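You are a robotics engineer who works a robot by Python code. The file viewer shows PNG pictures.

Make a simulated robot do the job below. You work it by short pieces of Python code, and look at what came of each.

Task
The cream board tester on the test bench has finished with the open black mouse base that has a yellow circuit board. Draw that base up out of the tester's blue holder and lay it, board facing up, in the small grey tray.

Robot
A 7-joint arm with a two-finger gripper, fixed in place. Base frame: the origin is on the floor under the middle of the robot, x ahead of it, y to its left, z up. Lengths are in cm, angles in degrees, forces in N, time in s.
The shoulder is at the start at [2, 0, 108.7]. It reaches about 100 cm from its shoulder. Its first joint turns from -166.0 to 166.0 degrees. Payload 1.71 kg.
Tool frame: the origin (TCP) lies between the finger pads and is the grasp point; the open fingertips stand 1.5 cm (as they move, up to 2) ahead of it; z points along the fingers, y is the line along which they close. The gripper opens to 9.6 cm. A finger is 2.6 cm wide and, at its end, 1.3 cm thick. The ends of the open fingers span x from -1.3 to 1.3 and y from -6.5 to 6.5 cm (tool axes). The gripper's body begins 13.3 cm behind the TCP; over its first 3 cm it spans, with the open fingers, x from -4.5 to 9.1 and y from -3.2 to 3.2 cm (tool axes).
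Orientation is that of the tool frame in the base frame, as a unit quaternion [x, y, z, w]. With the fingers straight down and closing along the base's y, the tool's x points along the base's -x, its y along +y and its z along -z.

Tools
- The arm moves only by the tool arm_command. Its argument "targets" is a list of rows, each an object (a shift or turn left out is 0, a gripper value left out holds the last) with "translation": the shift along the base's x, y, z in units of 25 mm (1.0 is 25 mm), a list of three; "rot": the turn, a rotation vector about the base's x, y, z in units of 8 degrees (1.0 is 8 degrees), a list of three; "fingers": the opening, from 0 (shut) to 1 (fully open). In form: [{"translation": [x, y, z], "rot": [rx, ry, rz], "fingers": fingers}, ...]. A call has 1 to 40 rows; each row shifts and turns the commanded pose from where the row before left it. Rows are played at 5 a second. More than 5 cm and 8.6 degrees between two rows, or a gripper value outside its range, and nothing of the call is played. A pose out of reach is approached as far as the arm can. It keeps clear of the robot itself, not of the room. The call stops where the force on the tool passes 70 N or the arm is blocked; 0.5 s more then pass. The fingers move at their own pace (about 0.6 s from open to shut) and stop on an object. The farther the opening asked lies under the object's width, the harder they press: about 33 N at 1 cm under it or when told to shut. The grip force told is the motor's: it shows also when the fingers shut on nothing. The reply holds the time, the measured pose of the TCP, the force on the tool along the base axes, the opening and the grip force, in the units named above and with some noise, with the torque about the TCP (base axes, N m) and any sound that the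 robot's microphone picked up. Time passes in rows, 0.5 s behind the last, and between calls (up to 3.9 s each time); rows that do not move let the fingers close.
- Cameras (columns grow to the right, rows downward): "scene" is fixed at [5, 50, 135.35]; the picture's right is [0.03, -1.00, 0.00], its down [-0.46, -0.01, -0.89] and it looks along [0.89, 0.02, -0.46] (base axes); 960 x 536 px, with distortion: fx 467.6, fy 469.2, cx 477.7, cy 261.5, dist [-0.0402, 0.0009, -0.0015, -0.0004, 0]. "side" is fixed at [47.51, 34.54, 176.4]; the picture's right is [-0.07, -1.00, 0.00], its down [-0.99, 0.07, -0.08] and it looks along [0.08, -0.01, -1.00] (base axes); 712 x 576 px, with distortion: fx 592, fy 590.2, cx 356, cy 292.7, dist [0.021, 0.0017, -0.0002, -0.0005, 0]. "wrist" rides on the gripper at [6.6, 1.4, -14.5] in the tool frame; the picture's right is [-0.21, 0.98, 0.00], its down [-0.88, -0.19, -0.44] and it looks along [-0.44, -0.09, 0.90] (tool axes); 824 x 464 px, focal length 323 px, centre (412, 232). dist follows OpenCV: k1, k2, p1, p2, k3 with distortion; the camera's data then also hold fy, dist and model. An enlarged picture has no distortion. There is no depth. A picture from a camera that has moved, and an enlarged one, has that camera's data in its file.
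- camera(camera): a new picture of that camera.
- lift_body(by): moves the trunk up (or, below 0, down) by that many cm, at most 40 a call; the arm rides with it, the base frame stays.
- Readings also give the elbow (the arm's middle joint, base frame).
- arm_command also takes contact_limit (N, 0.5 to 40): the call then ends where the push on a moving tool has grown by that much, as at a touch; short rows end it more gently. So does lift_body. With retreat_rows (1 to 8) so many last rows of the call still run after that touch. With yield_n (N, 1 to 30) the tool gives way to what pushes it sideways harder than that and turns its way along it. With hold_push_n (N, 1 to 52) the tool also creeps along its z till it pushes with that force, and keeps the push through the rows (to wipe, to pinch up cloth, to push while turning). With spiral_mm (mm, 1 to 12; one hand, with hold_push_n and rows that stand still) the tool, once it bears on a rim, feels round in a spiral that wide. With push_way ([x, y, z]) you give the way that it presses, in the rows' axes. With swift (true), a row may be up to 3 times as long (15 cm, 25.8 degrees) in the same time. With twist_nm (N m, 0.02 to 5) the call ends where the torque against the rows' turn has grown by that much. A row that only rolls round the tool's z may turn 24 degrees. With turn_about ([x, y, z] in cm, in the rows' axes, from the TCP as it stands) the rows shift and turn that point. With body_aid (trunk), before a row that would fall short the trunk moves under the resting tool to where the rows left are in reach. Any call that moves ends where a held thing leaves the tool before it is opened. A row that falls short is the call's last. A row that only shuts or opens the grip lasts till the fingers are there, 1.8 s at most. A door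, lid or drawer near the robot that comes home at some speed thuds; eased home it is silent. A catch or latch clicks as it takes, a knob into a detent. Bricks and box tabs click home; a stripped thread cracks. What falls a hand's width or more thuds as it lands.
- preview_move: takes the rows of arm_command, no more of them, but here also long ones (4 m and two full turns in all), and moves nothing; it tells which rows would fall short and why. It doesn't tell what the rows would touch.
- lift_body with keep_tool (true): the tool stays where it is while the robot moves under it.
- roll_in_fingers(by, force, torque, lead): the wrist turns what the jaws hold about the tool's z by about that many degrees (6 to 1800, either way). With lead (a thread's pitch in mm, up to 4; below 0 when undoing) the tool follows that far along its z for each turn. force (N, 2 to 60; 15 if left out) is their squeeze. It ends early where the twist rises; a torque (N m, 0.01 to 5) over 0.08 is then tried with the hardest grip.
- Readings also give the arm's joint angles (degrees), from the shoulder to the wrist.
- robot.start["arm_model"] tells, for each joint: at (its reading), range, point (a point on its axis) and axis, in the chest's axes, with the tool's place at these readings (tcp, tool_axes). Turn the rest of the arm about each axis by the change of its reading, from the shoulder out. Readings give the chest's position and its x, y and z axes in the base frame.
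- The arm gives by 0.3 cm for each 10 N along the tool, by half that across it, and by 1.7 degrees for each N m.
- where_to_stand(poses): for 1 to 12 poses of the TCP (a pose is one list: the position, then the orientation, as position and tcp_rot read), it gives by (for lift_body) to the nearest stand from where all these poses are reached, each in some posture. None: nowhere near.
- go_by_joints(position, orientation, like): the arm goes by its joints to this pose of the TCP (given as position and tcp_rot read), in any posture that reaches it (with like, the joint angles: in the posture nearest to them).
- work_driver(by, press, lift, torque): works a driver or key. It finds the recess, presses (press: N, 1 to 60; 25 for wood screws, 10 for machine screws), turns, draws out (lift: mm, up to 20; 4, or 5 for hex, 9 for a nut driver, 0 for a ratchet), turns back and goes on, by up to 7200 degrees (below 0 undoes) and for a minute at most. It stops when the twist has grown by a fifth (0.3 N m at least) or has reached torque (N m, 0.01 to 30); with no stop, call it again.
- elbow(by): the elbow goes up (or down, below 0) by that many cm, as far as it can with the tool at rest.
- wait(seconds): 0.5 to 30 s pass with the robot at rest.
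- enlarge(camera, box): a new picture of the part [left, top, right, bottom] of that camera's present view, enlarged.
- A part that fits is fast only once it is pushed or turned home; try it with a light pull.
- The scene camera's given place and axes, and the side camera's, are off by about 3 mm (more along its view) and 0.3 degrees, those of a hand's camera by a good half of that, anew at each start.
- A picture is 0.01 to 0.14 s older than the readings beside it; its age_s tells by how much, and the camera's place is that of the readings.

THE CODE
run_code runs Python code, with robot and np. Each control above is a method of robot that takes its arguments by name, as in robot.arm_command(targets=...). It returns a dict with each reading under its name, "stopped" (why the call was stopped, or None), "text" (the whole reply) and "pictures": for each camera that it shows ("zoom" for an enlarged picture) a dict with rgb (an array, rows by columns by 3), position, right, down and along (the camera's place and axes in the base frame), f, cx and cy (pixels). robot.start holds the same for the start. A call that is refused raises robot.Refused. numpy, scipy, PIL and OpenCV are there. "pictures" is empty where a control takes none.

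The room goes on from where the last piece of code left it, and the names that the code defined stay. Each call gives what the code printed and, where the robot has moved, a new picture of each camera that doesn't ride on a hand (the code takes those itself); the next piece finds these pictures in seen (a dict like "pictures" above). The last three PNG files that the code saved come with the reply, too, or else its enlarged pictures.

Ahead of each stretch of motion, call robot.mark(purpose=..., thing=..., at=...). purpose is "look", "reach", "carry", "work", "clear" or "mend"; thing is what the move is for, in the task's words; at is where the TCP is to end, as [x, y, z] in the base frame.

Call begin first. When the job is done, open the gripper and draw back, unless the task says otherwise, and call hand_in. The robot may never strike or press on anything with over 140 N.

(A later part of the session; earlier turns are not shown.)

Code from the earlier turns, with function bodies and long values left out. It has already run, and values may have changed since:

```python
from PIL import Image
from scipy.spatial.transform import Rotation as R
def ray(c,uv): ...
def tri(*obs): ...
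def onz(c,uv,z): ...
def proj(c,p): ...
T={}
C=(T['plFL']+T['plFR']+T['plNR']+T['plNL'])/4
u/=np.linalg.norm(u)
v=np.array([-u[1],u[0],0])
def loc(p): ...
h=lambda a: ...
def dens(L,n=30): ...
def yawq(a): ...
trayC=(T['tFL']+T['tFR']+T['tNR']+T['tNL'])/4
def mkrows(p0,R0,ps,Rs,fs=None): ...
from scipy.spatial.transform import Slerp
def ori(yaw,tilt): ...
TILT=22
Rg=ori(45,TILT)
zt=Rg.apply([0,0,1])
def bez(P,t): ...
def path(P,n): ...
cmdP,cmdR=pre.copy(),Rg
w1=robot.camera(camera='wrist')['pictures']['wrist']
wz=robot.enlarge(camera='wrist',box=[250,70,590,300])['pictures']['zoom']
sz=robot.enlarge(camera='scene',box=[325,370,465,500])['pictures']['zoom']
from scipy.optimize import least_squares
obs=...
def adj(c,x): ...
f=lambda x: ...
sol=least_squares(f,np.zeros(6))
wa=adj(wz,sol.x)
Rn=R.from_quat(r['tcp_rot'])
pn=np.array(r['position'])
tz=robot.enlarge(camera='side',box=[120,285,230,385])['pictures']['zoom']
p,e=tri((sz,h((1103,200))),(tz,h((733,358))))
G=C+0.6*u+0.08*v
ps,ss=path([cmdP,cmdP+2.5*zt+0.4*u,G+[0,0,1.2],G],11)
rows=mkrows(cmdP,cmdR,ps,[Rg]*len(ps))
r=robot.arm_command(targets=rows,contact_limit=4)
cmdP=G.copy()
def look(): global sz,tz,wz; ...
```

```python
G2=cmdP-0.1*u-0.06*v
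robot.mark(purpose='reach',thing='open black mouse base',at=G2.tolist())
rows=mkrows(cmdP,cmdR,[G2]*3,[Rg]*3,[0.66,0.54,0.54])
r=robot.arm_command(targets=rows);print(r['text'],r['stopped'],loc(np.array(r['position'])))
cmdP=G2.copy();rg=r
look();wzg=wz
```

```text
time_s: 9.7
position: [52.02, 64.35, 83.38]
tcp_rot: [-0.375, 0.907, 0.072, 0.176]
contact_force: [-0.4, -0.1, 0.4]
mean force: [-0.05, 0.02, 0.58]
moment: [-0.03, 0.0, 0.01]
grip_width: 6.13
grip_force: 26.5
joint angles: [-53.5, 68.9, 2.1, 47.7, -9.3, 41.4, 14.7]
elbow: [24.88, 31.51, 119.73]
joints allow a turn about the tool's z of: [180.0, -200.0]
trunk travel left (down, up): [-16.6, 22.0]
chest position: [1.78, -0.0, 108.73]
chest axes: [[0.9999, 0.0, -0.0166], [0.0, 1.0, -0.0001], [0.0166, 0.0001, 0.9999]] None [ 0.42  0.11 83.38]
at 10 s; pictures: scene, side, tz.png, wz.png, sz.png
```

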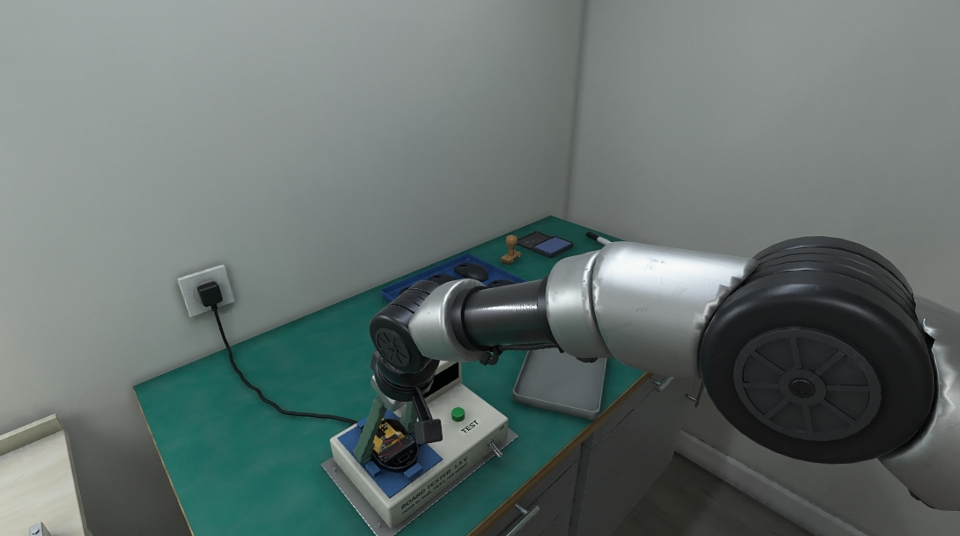

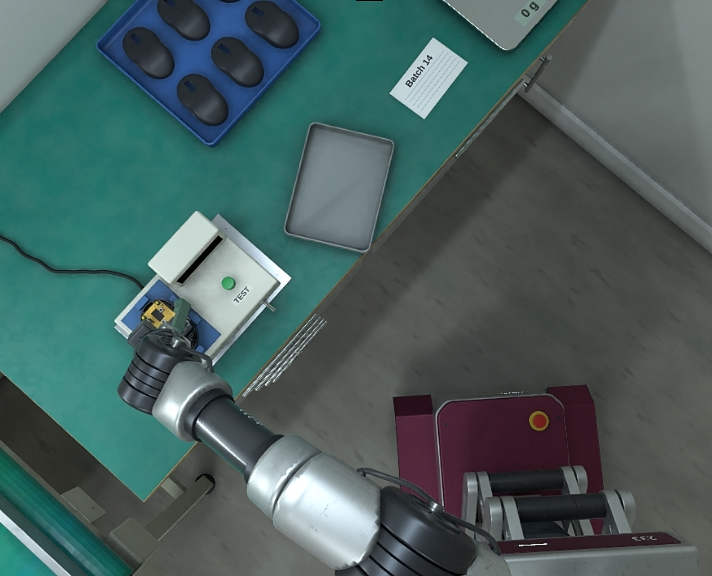

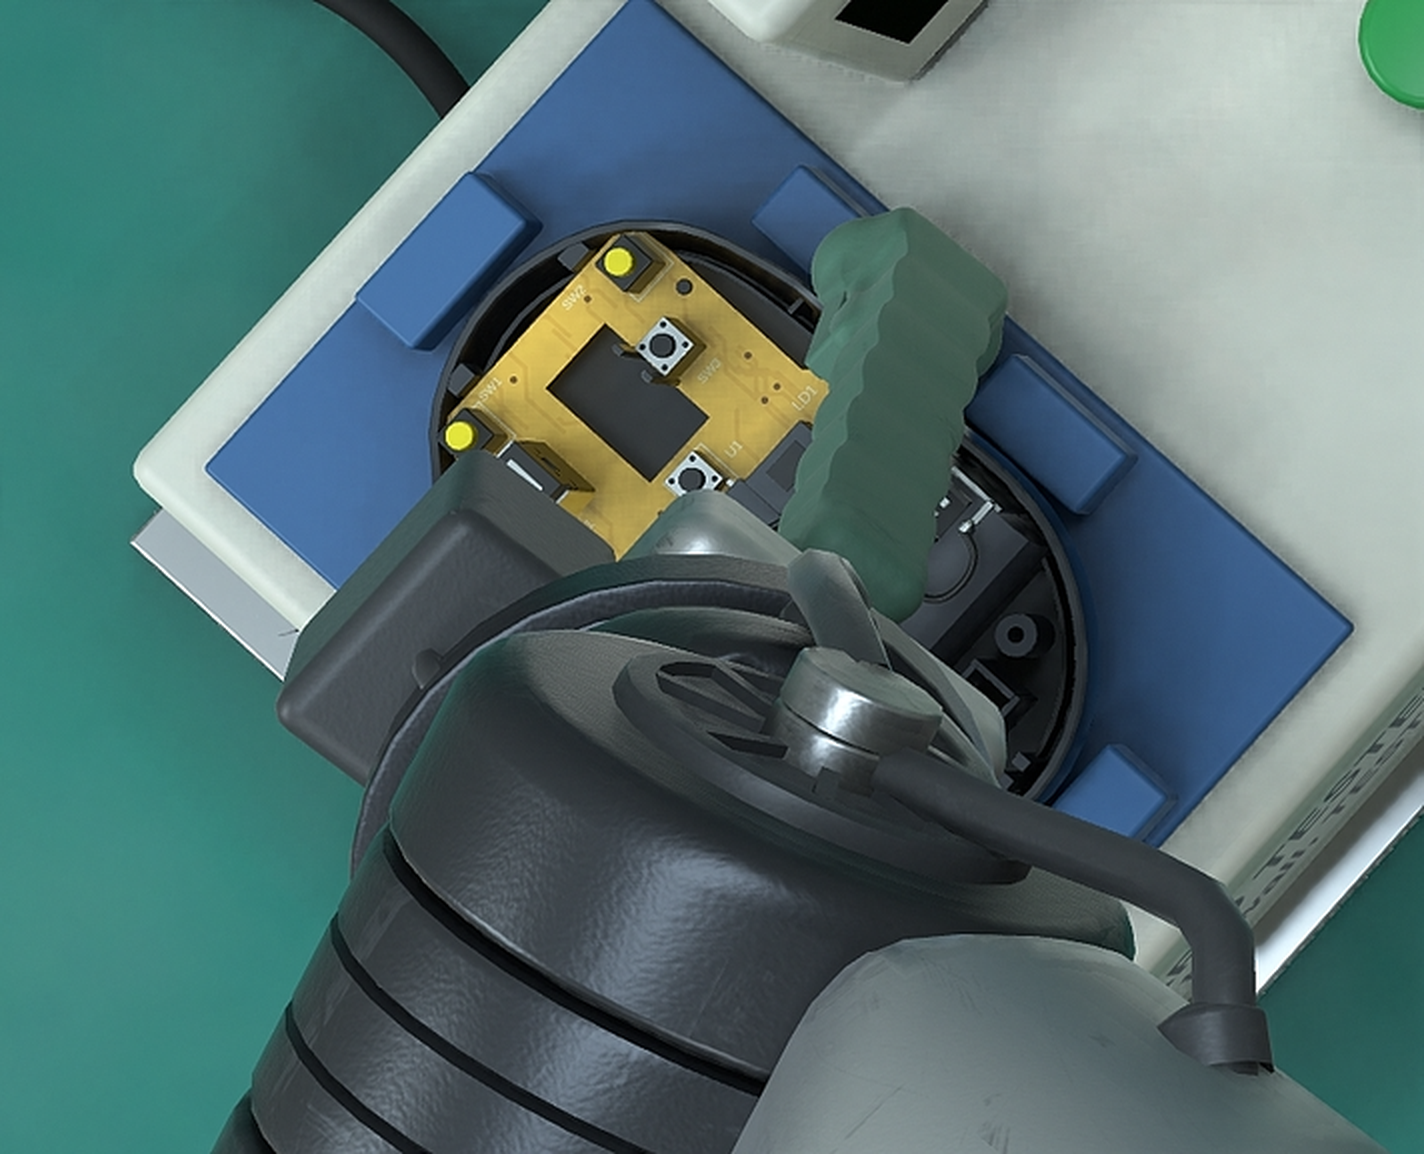

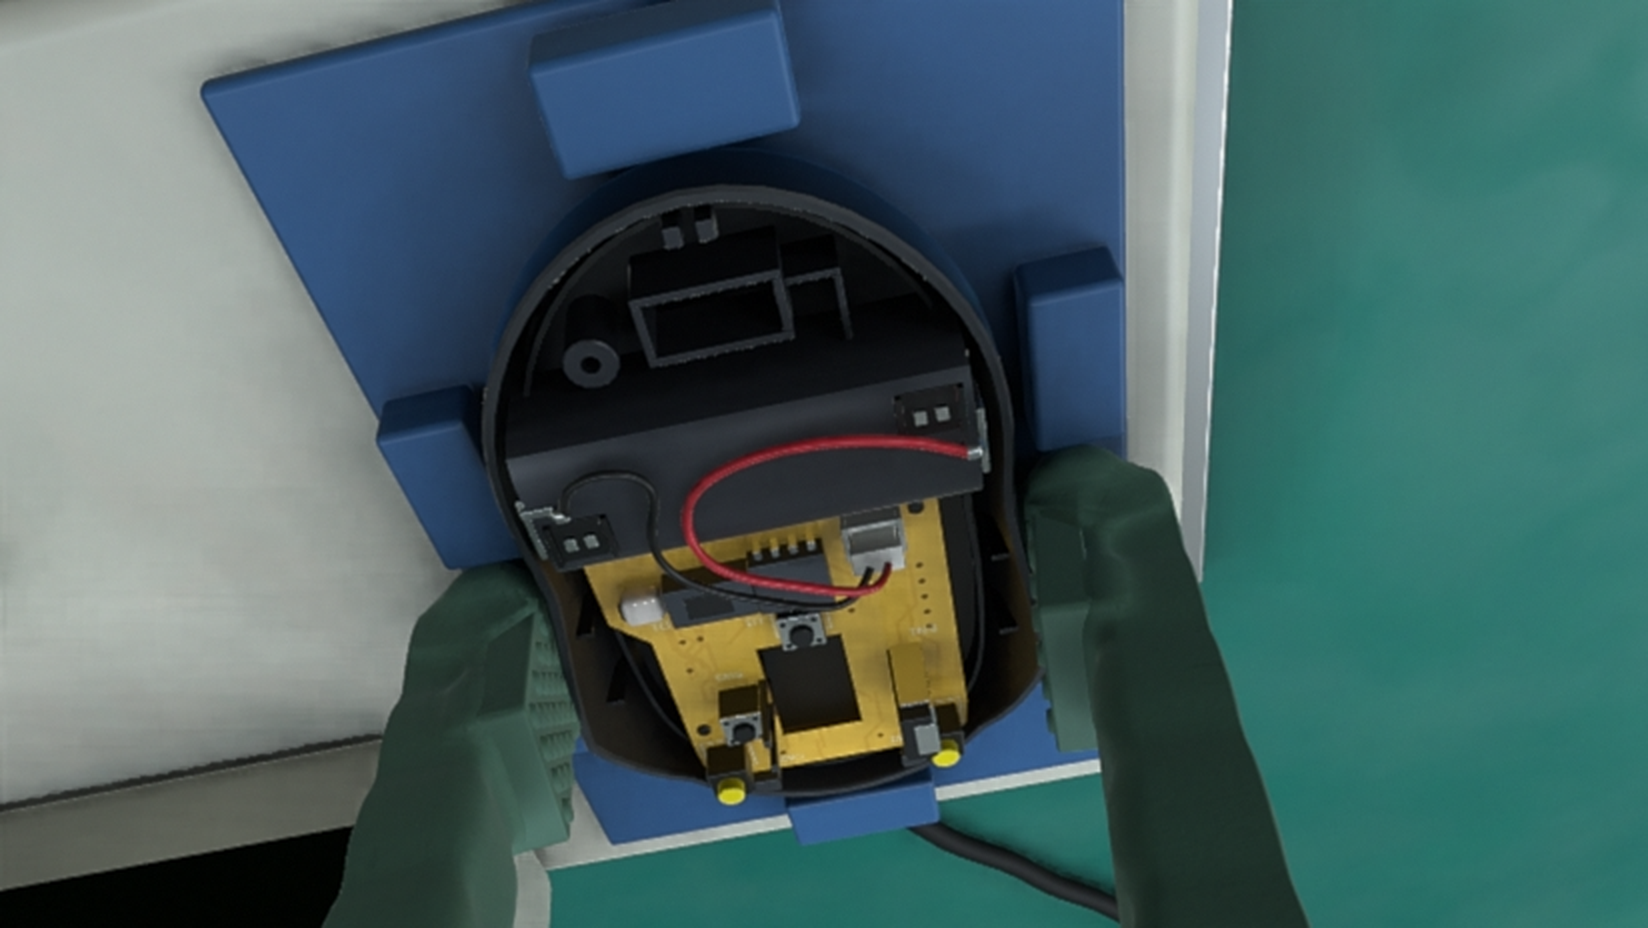

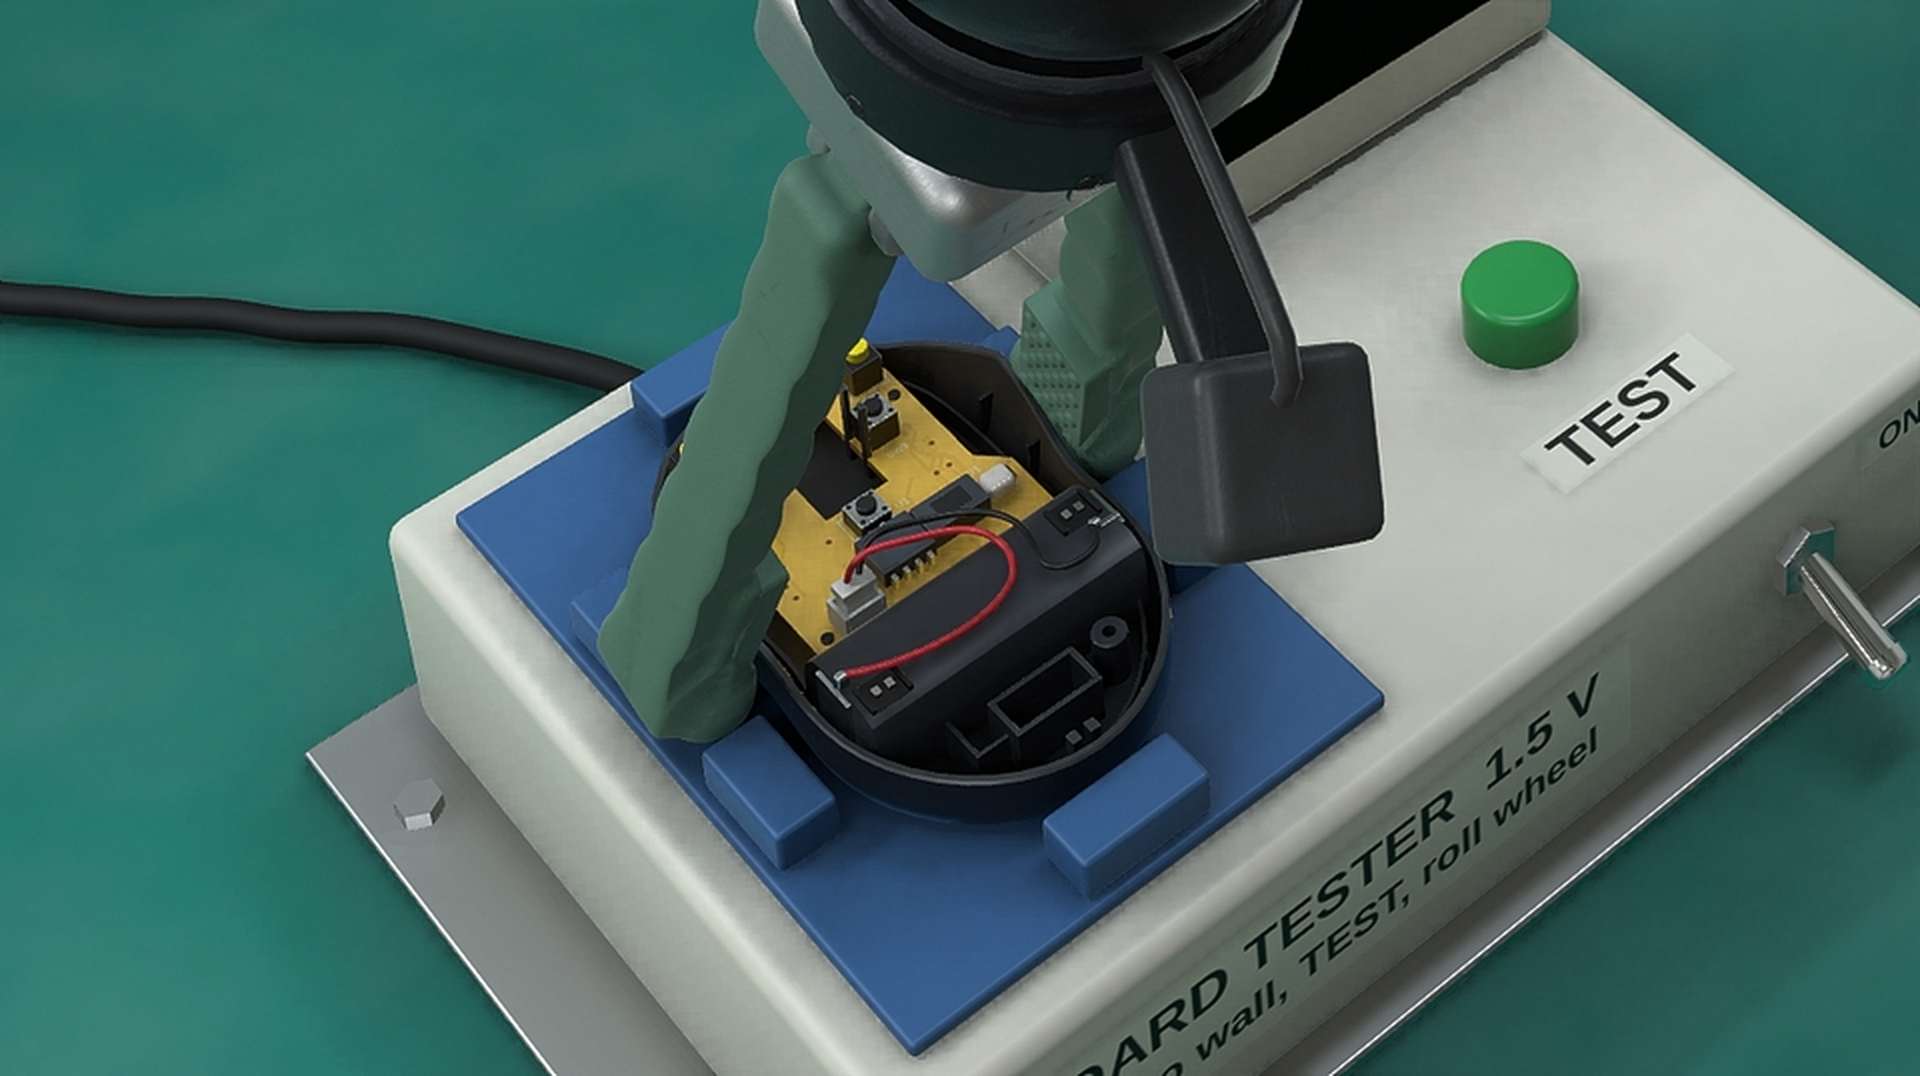

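```python
U=cmdP+[0,0,4.0]
robot.mark(purpose='carry',thing='open black mouse base',at=U.tolist())
ps=[cmdP+[0,0,d] for d in (0.15,0.45,0.85,1.3,1.75,2.2,2.65,3.1,3.55,4.0)]
r=robot.arm_command(targets=mkrows(cmdP,cmdR,ps,[Rg]*len(ps)),contact_limit=12);print(r['text'],r['stopped'],loc(np.array(r['position'])))
cmdP=U.copy()
look()
```

```text
time_s: 12.3
position: [52.02, 64.33, 87.46]
tcp_rot: [-0.375, 0.907, 0.073, 0.177]
contact_force: [-0.4, -0.6, 0.4]
moment: [-0.02, -0.02, 0.03]
grip_width: 6.13
grip_force: 26.2
joint angles: [-53.4, 65.7, 2.4, 47.6, -9.1, 44.7, 14.2]
elbow: [24.8, 30.88, 121.96]
joints allow a turn about the tool's z of: [180.0, -200.0]
trunk travel left (down, up): [-16.6, 22.0]
chest position: [1.78, 0.01, 108.73]
chest axes: [[0.9999, 0.0, -0.0167], [0.0, 1.0, -0.0002], [0.0167, 0.0002, 0.9999]] None [ 0.4   0.09 87.46]
at 12 s; pictures: scene, side, tz.png, wz.png, sz.png
```

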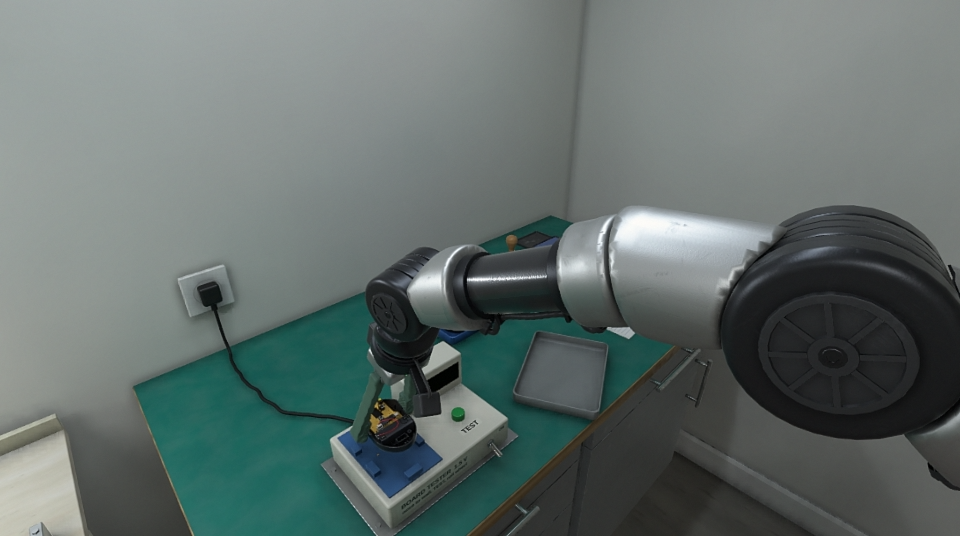

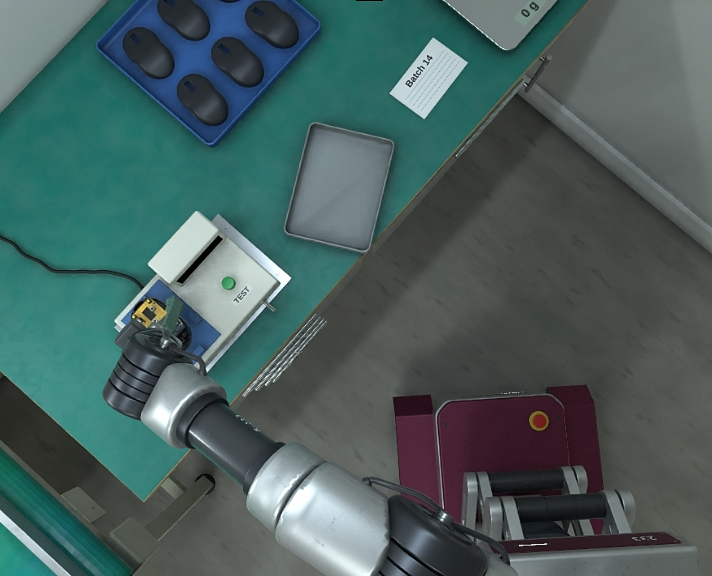

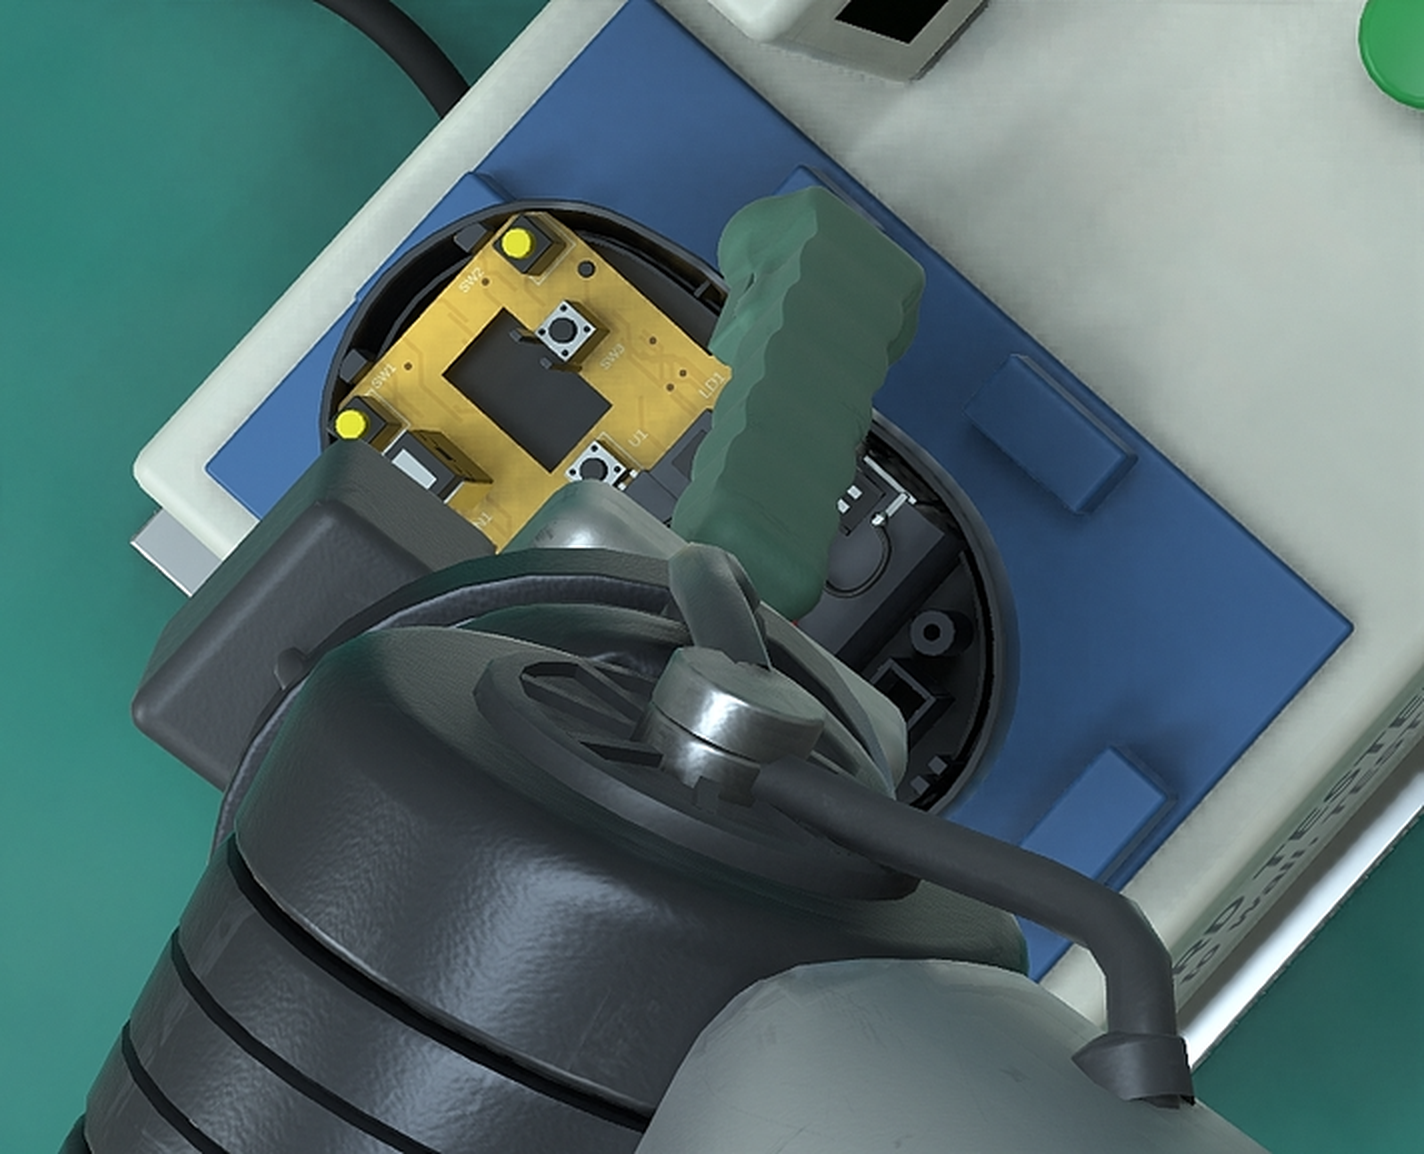

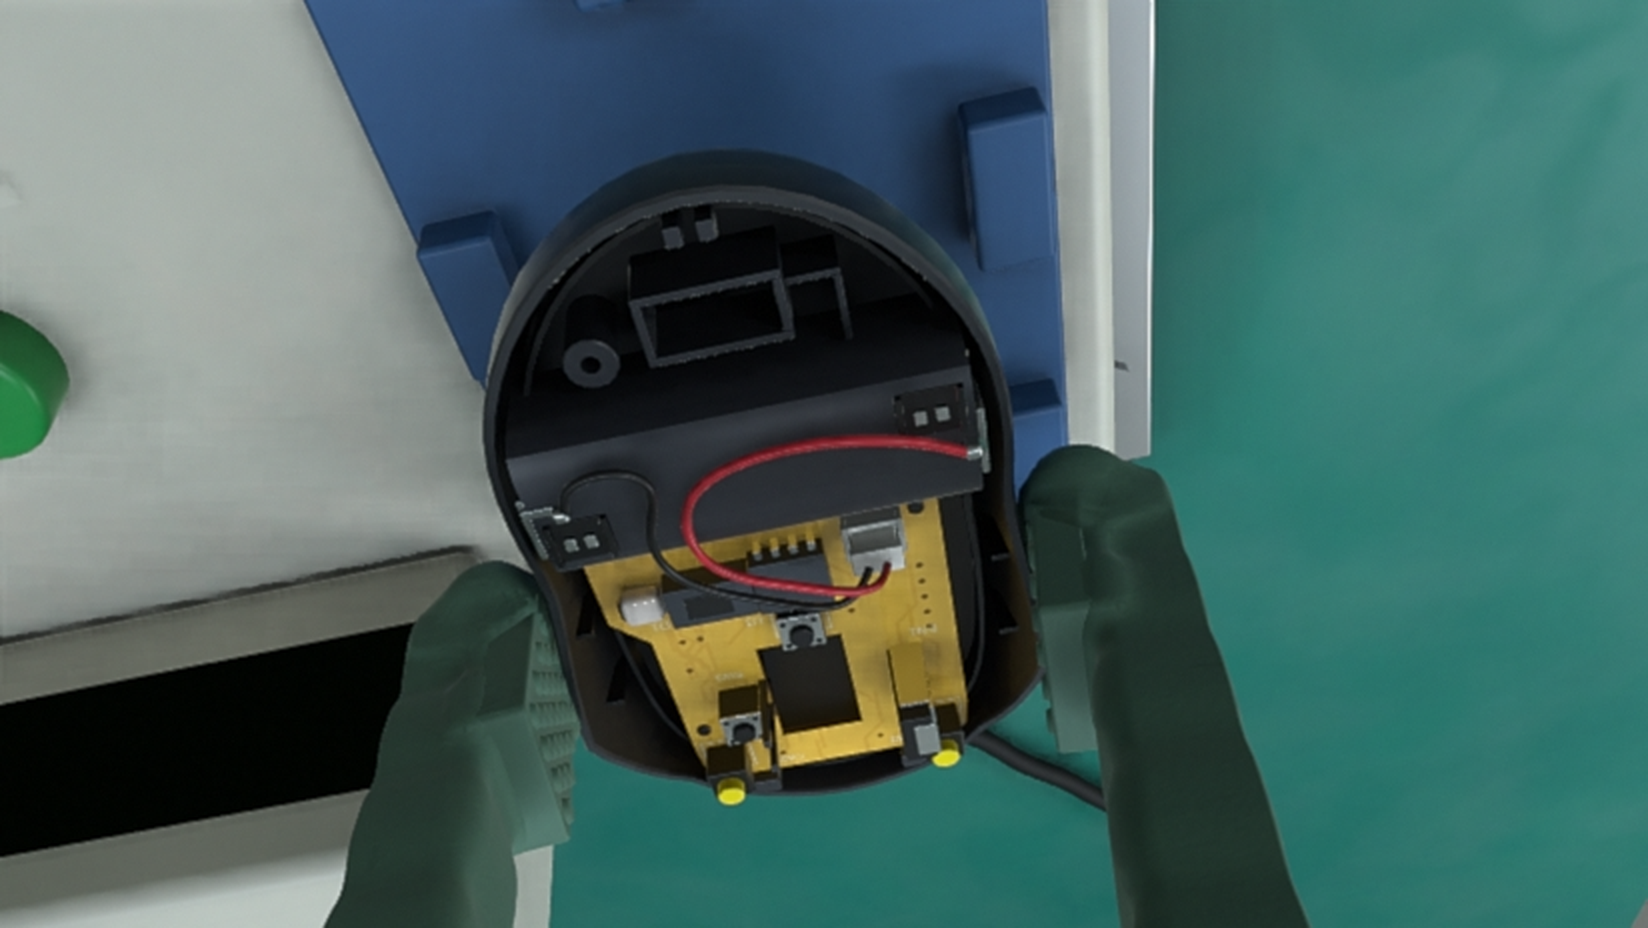

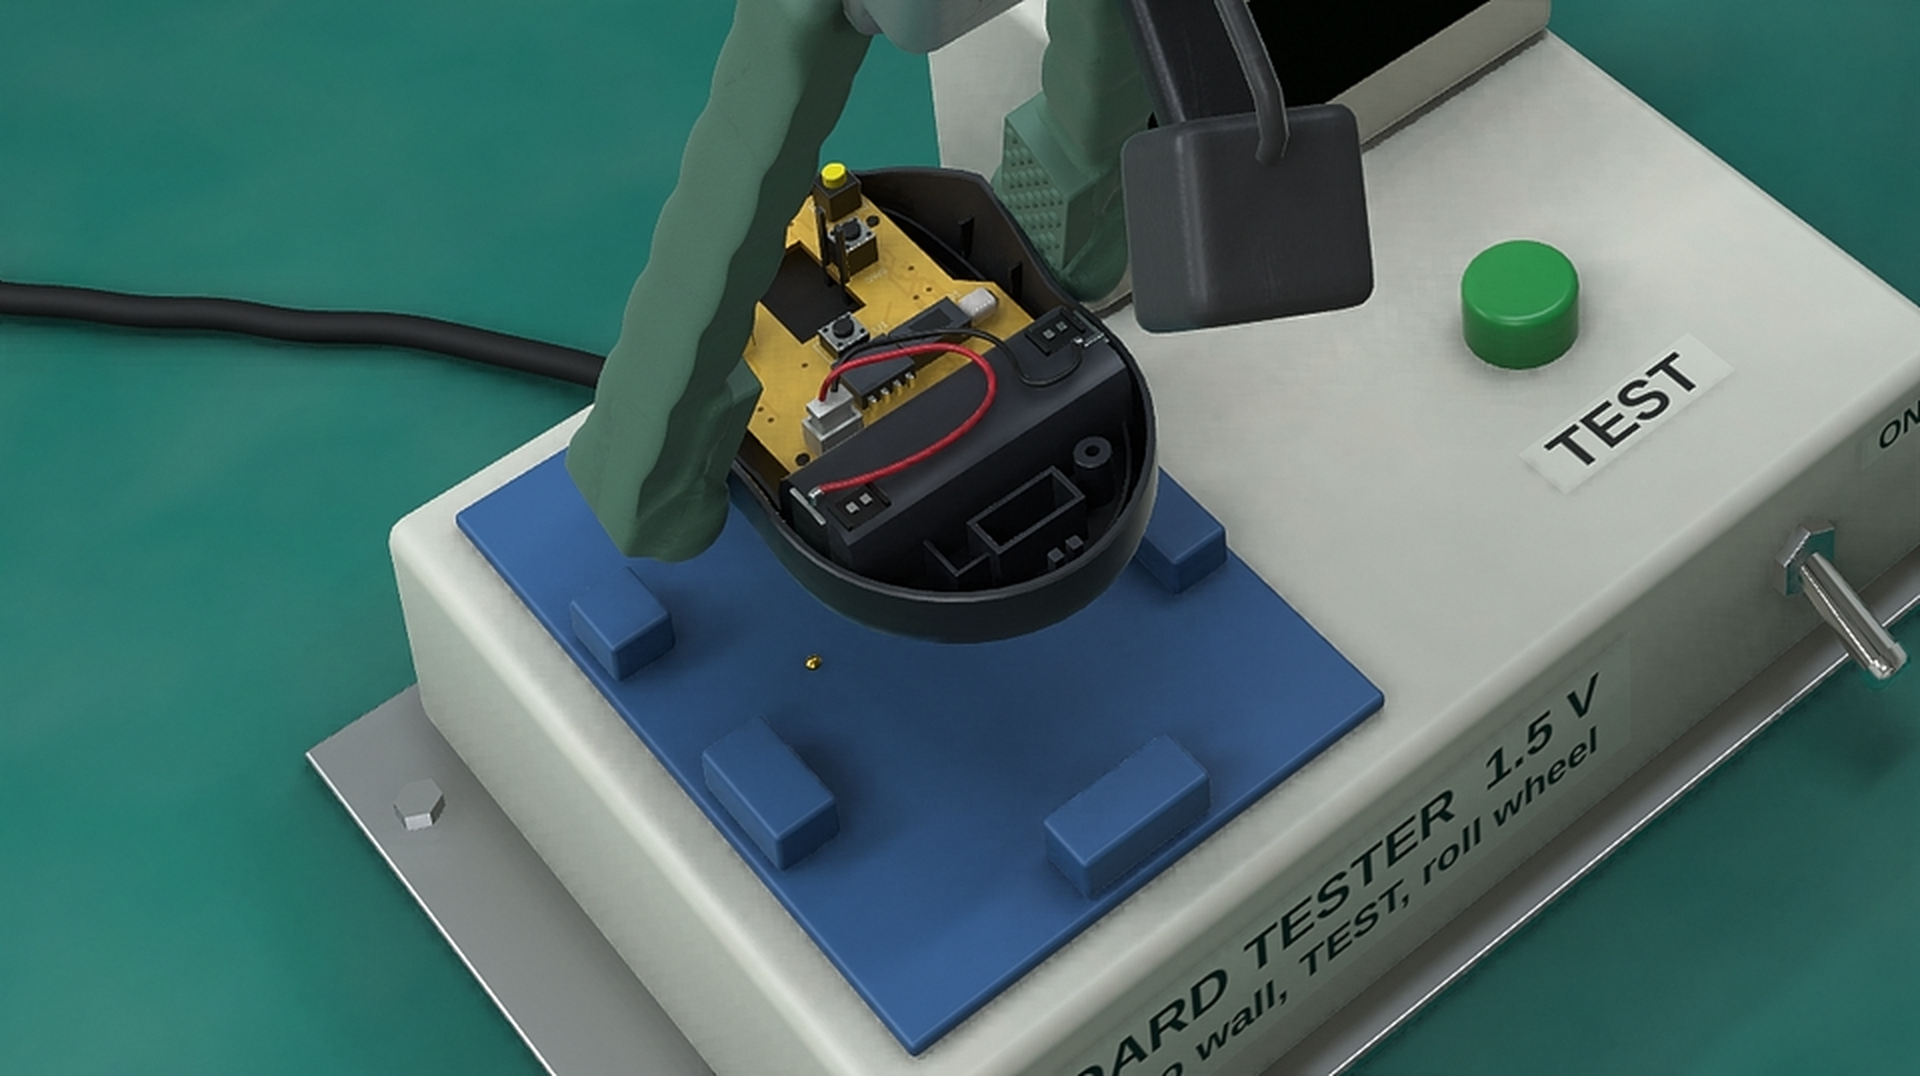

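```python
YAW=12
Rp=ori(YAW,TILT);up=np.array([np.cos(np.radians(YAW)),np.sin(np.radians(YAW)),0])
PP=np.array([trayC[0],trayC[1],80.4])
ps,ss=path([cmdP,cmdP+[0,0,8.5]-1.5*u,PP+[-2,0,17],PP],20)
sl=Slerp([0,1],R.concatenate([Rg,Rp]));Rs=[sl(min(1,q)) for q in ss]
# clearance of base and fingertips to the display housing
body=np.array([a*u+b*v+[0,0,-2.2] for a,b in [(4.8,0),(4.2,-2.2),(2,-3.1),(1.4,-5),(-1.3,-5),(4.2,2.2),(1.4,5),(-5.6,0),(-4,2.6)]])
cl=[]
for p,Q in zip(ps,Rs):
    L=np.array([loc(p+x) for x in (Q*Rg.inv()).apply(body)])
    d=[np.linalg.norm(np.maximum(0,np.maximum(np.array(lo)-L,L-np.array(hi))),axis=1).min() for lo,hi in (([2.8,-17,76],[7.7,-5.7,87.5]),([-8,-17,76],[8,5.5,82.2]))]
    cl.append(min(d))
print(np.array(cl),max(p[2] for p in ps))
rows=mkrows(cmdP,cmdR,ps,Rs)
pv=robot.preview_move(targets=rows+[{'translation':[0,0,-0.9]}])['text'];print(pv)
if min(cl)>2.3 and 'every row' in pv:
    robot.mark(purpose='carry',thing='open black mouse base',at=PP.tolist())
    r=robot.arm_command(targets=rows);print(r['text'],r['stopped'])
    cmdP,cmdR=PP.copy(),Rp
    def look2():
        global wz,sz
        wz=robot.camera(camera='wrist')['pictures']['wrist']
        sz=robot.enlarge(camera='scene',box=[500,320,620,425])['pictures']['zoom']
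        Image.fromarray(wz['rgb']).save('wz.png');Image.fromarray(sz['rgb']).save('sz.png')
    look2()
```

```text
[ 1.2   1.31  1.64  1.43  2.19  2.98  3.51  3.82  3.95  4.11  4.88  6.37
  8.66 10.89 12.08 13.08 13.77 14.09 14.2  14.22] 93.48480549883732
every row is in reach
at 12 s; pictures: scene, side
```

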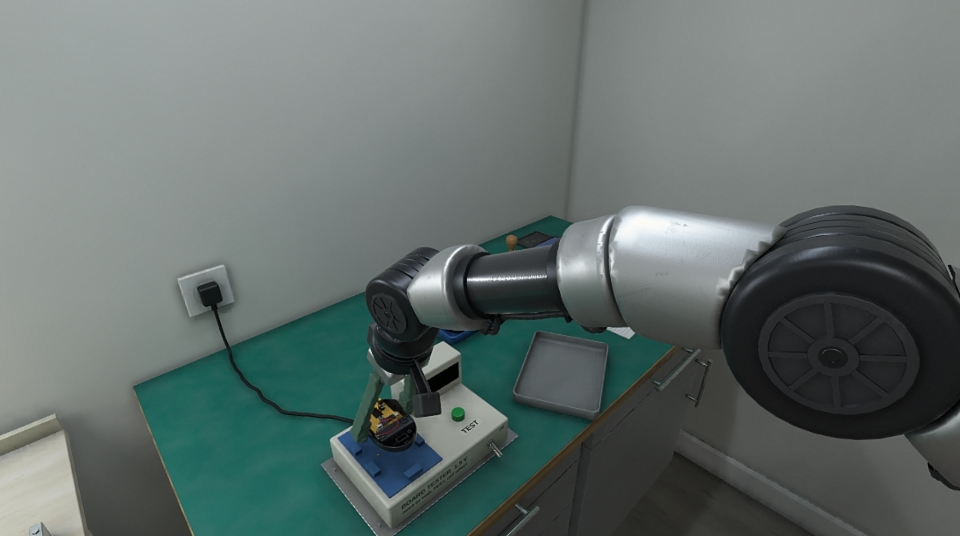

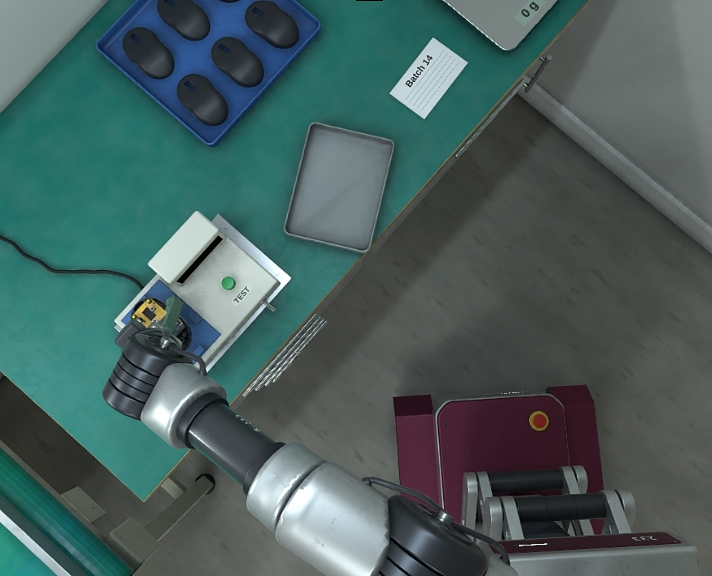

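```python
ps,ss=path([cmdP,cmdP+[0,0,6]-1*u,cmdP+[0,0,11]-2*u-3*v,PP+[-2,0,17],PP],21)
Rs=[sl(float(np.clip((q-0.08)/0.88,0,1))) for q in ss]
cl=[]
for p,Q in zip(ps,Rs):
    L=np.array([loc(p+x) for x in (Q*Rg.inv()).apply(body)])
    d=[np.linalg.norm(np.maximum(0,np.maximum(np.array(lo)-L,L-np.array(hi))),axis=1).min() for lo,hi in (([2.8,-17,76],[7.7,-5.7,87.5]),([-8,-17,76],[8,5.5,82.2]))]
    cl.append(min(d))
print(np.array(cl),max(p[2] for p in ps))
rows=mkrows(cmdP,cmdR,ps,Rs)
pv=robot.preview_move(targets=rows+[{'translation':[0,0,-0.9]}])['text'];print(pv)
def look2():
    global wz,sz
    wz=robot.camera(camera='wrist')['pictures']['wrist']
    sz=robot.enlarge(camera='scene',box=[500,320,620,425])['pictures']['zoom']
    Image.fromarray(wz['rgb']).save('wz.png');Image.fromarray(sz['rgb']).save('sz.png')
if min(cl[3:])>2.3 and 'every row' in pv:
    robot.mark(purpose='carry',thing='open black mouse base',at=PP.tolist())
    r=robot.arm_command(targets=rows);print(r['text'],r['stopped'])
    cmdP,cmdR=PP.copy(),Rp
    look2()
```

```text
[ 1.19  1.29  1.41  2.47  3.24  4.28  4.97  5.3   5.34  5.13  5.36  5.62
  7.1   9.25 11.16 12.21 13.12 13.75 14.07 14.19 14.22] 94.98678941874239
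every row is in reach
time_s: 17.5
position: [73.74, 35.7, 80.59]
tcp_rot: [-0.104, 0.976, 0.021, 0.189]
contact_force: [-0.1, -0.9, 0.2]
moment: [-0.03, 0.02, 0.0]
grip_width: 6.13
grip_force: 26.2
joint angles: [-31.2, 67.9, -5.0, 54.7, -4.1, 35.8, 20.9]
elbow: [35.2, 19.85, 120.44]
joints allow a turn about the tool's z of: [170.0, -210.0]
trunk travel left (down, up): [-16.6, 22.0]
chest position: [1.8, -0.0, 108.73]
chest axes: [[0.9999, 0.0, -0.0168], [0.0, 1.0, -0.0001], [0.0168, 0.0001, 0.9999]] None
at 18 s; pictures: scene, side, wz.png, sz.png
```

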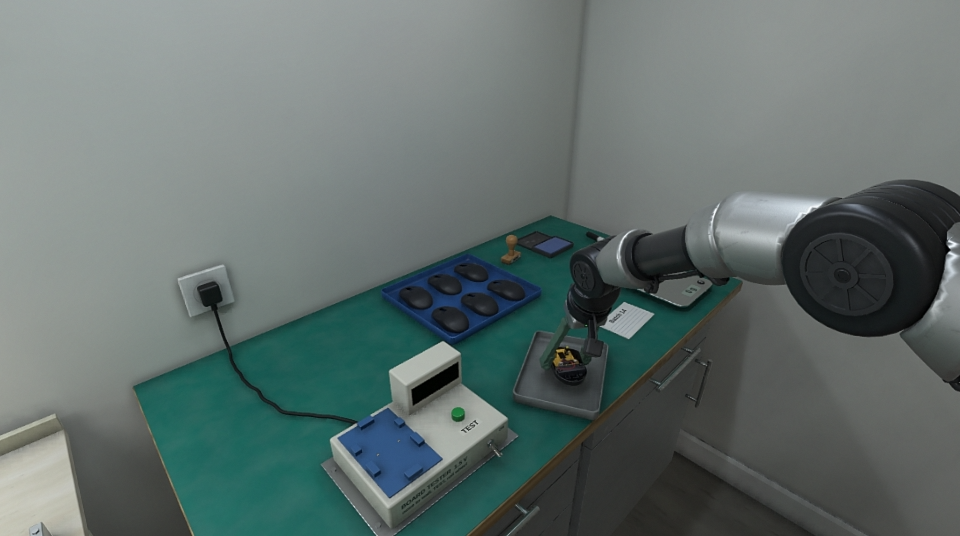

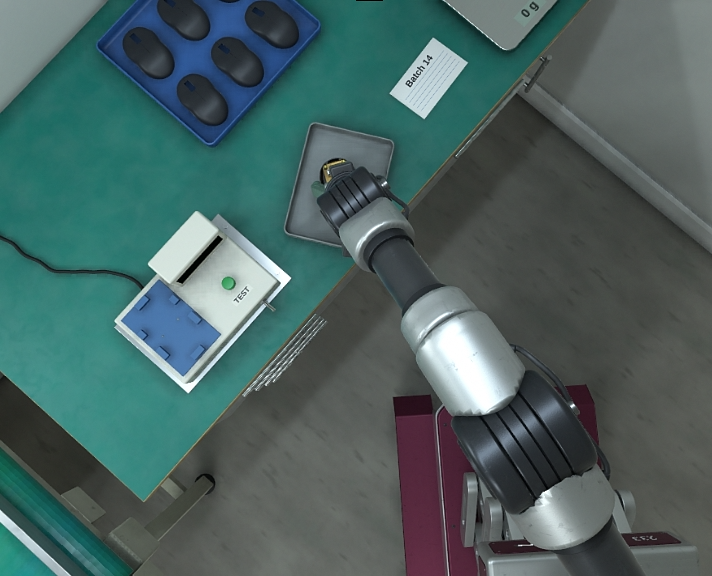

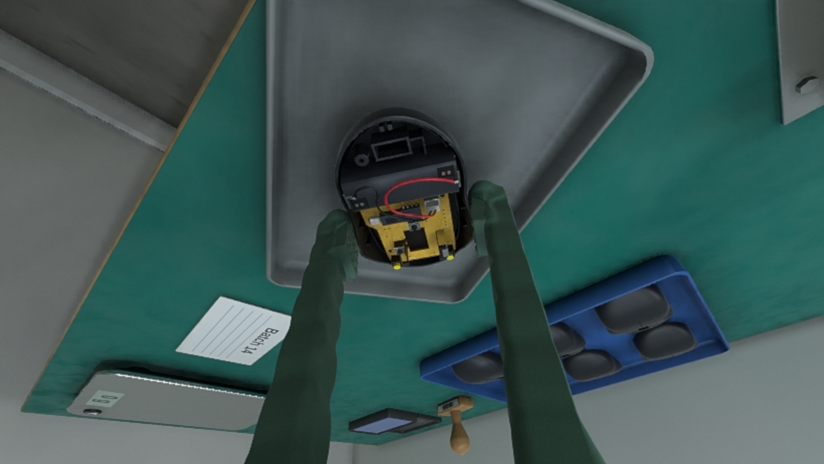

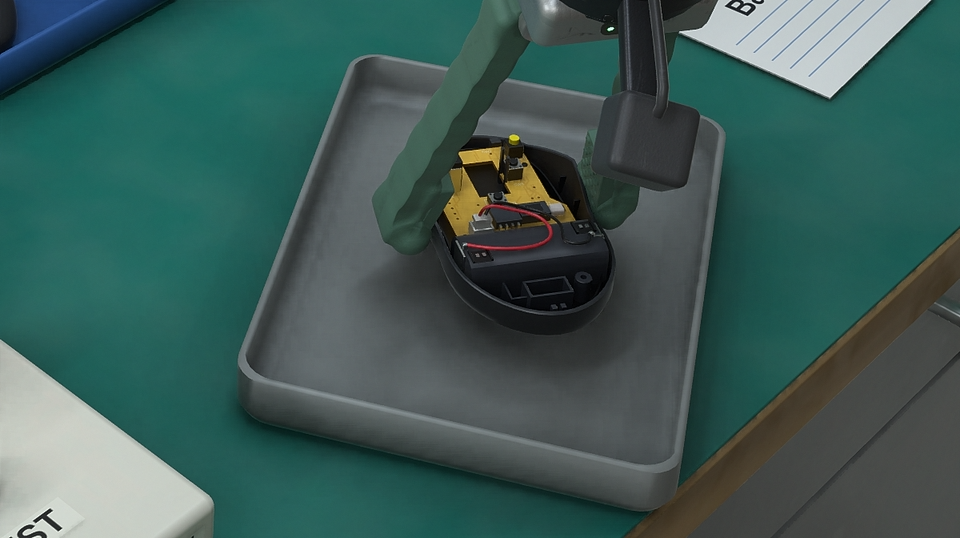

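```python
robot.mark(purpose='carry',thing='open black mouse base',at=[PP[0],PP[1],78.9])
steps=[0.35,0.35,0.3,0.2,0.15,0.15,0.15,0.15,0.15,0.15,0.15]
r=robot.arm_command(targets=[{'translation':[0,0,-d/2.5]} for d in steps],contact_limit=2.5);print(r['text'],r['stopped'])
look2()
```

```text
time_s: 20.3
position: [73.77, 35.62, 78.63]
tcp_rot: [-0.103, 0.976, 0.02, 0.189]
contact_force: [0.7, -0.2, -0.3]
moment: [0.01, -0.02, -0.03]
grip_width: 6.13
grip_force: 25.6
joint angles: [-31.2, 69.8, -5.2, 54.1, -4.1, 34.5, 21.2]
elbow: [35.61, 19.8, 119.17]
joints allow a turn about the tool's z of: [170.0, -210.0]
trunk travel left (down, up): [-16.6, 22.0]
chest position: [1.78, -0.0, 108.73]
chest axes: [[0.9999, 0.0, -0.0167], [0.0, 1.0, -0.0001], [0.0167, 0.0001, 0.9999]]
stopped in row 11: the force on the tool changed by as much as was asked; the commanded pose now lies on the row's line, as far along as the tool got stopped in row 11: the force on the tool changed by as much as was asked; the commanded pose now lies on the row's line, as far along as the tool got
at 20 s; pictures: scene, side, wz.png, sz.png
```

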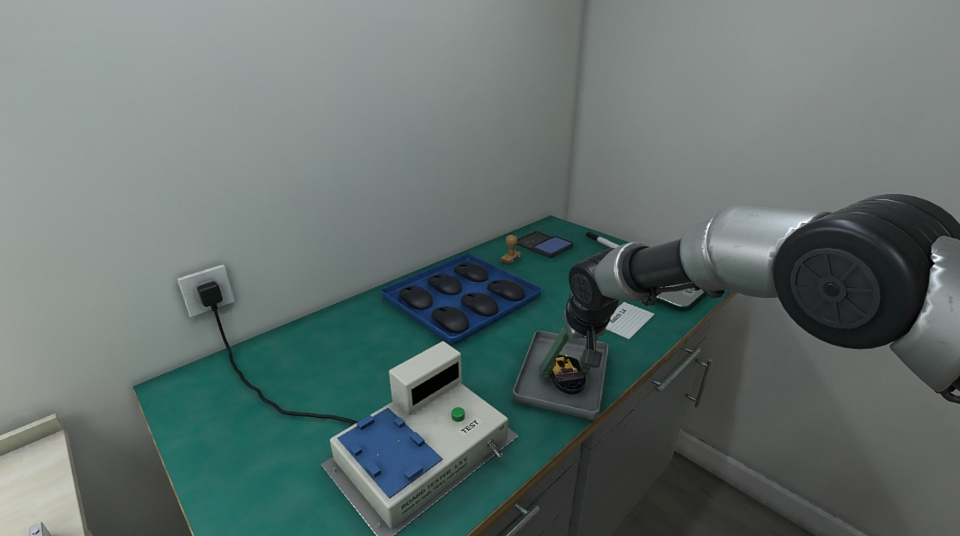

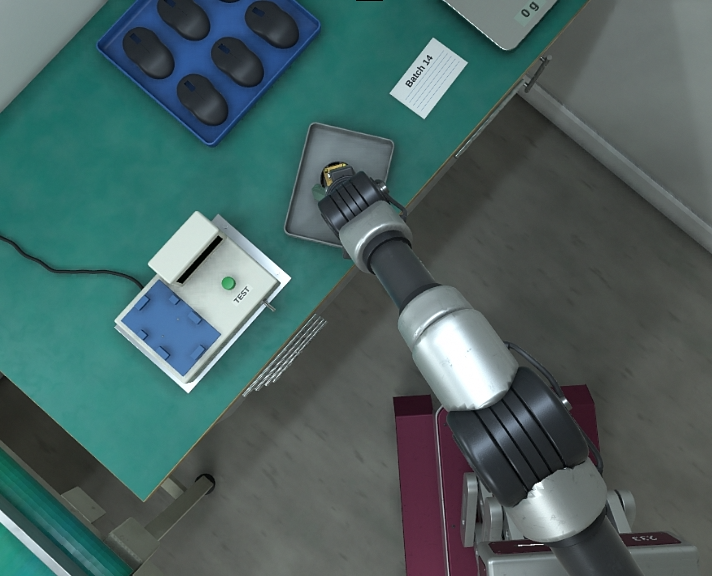

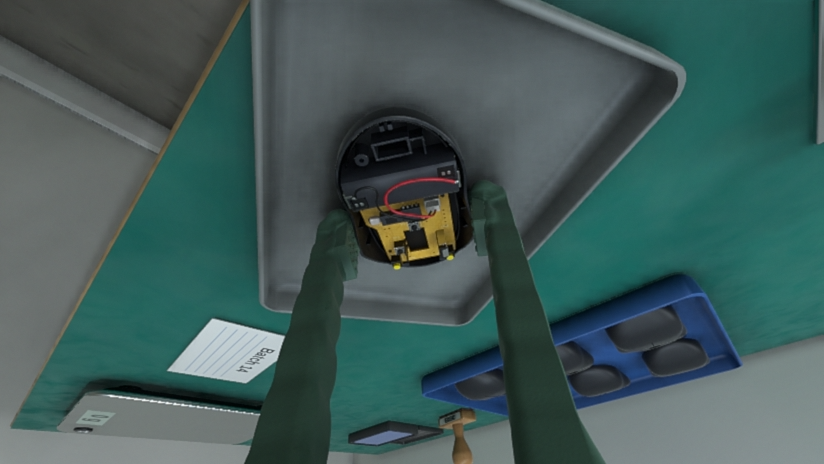

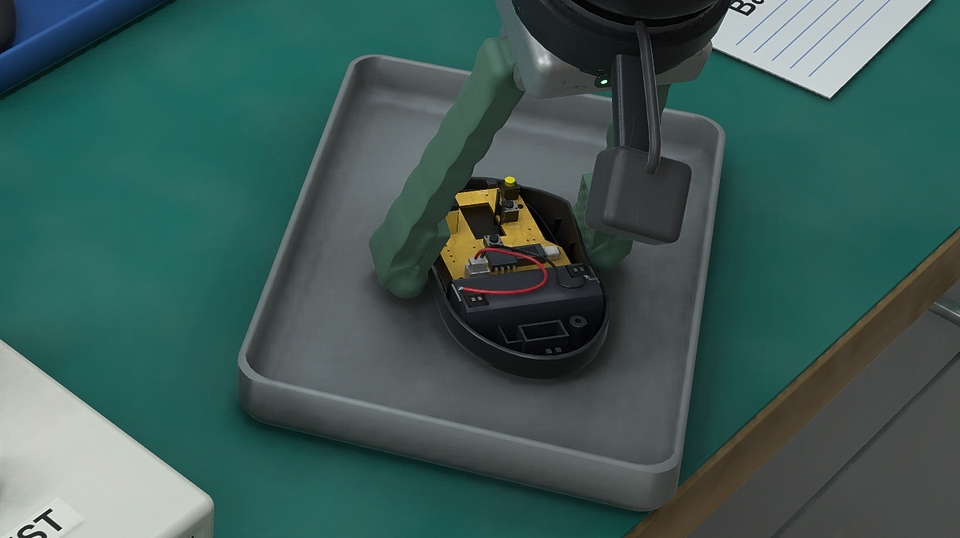

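```python
p0=np.array(r['position']);E=p0+[0,0,14]-8*up
robot.mark(purpose='clear',thing='open black mouse base',at=E.tolist())
ps,ss=path([p0,p0+[0,0,6]-1*up,E],9)
fs=[0.72,0.8,0.8]+[0.8+0.2*float(np.clip((q-0.2)/0.6,0,1)) for q in ss]
rows=mkrows(p0,Rp,[p0]*3+ps,[Rp]*12,fs)
r=robot.arm_command(targets=rows);print(r['text'],r['stopped'])
look2()
zf=robot.enlarge(camera='scene',box=[310,320,630,536])['pictures']['zoom'];Image.fromarray(zf['rgb']).save('zf.png')
```

```text
time_s: 23.5
position: [65.81, 33.9, 92.69]
tcp_rot: [-0.101, 0.976, 0.02, 0.192]
contact_force: [0.8, 0.0, 1.4]
moment: [0.02, 0.03, 0.0]
grip_width: 9.33
grip_force: 0.0
joint angles: [-35.4, 46.3, -6.9, 79.4, -5.0, 32.6, 23.3]
elbow: [28.15, 17.9, 133.9]
joints allow a turn about the tool's z of: [190.0, -230.0]
trunk travel left (down, up): [-16.6, 22.0]
chest position: [1.78, -0.0, 108.73]
chest axes: [[0.9999, 0.0, -0.0166], [0.0, 1.0, -0.0001], [0.0166, 0.0001, 0.9999]] None
at 24 s; pictures: scene, side, wz.png, sz.png, zf.png
```

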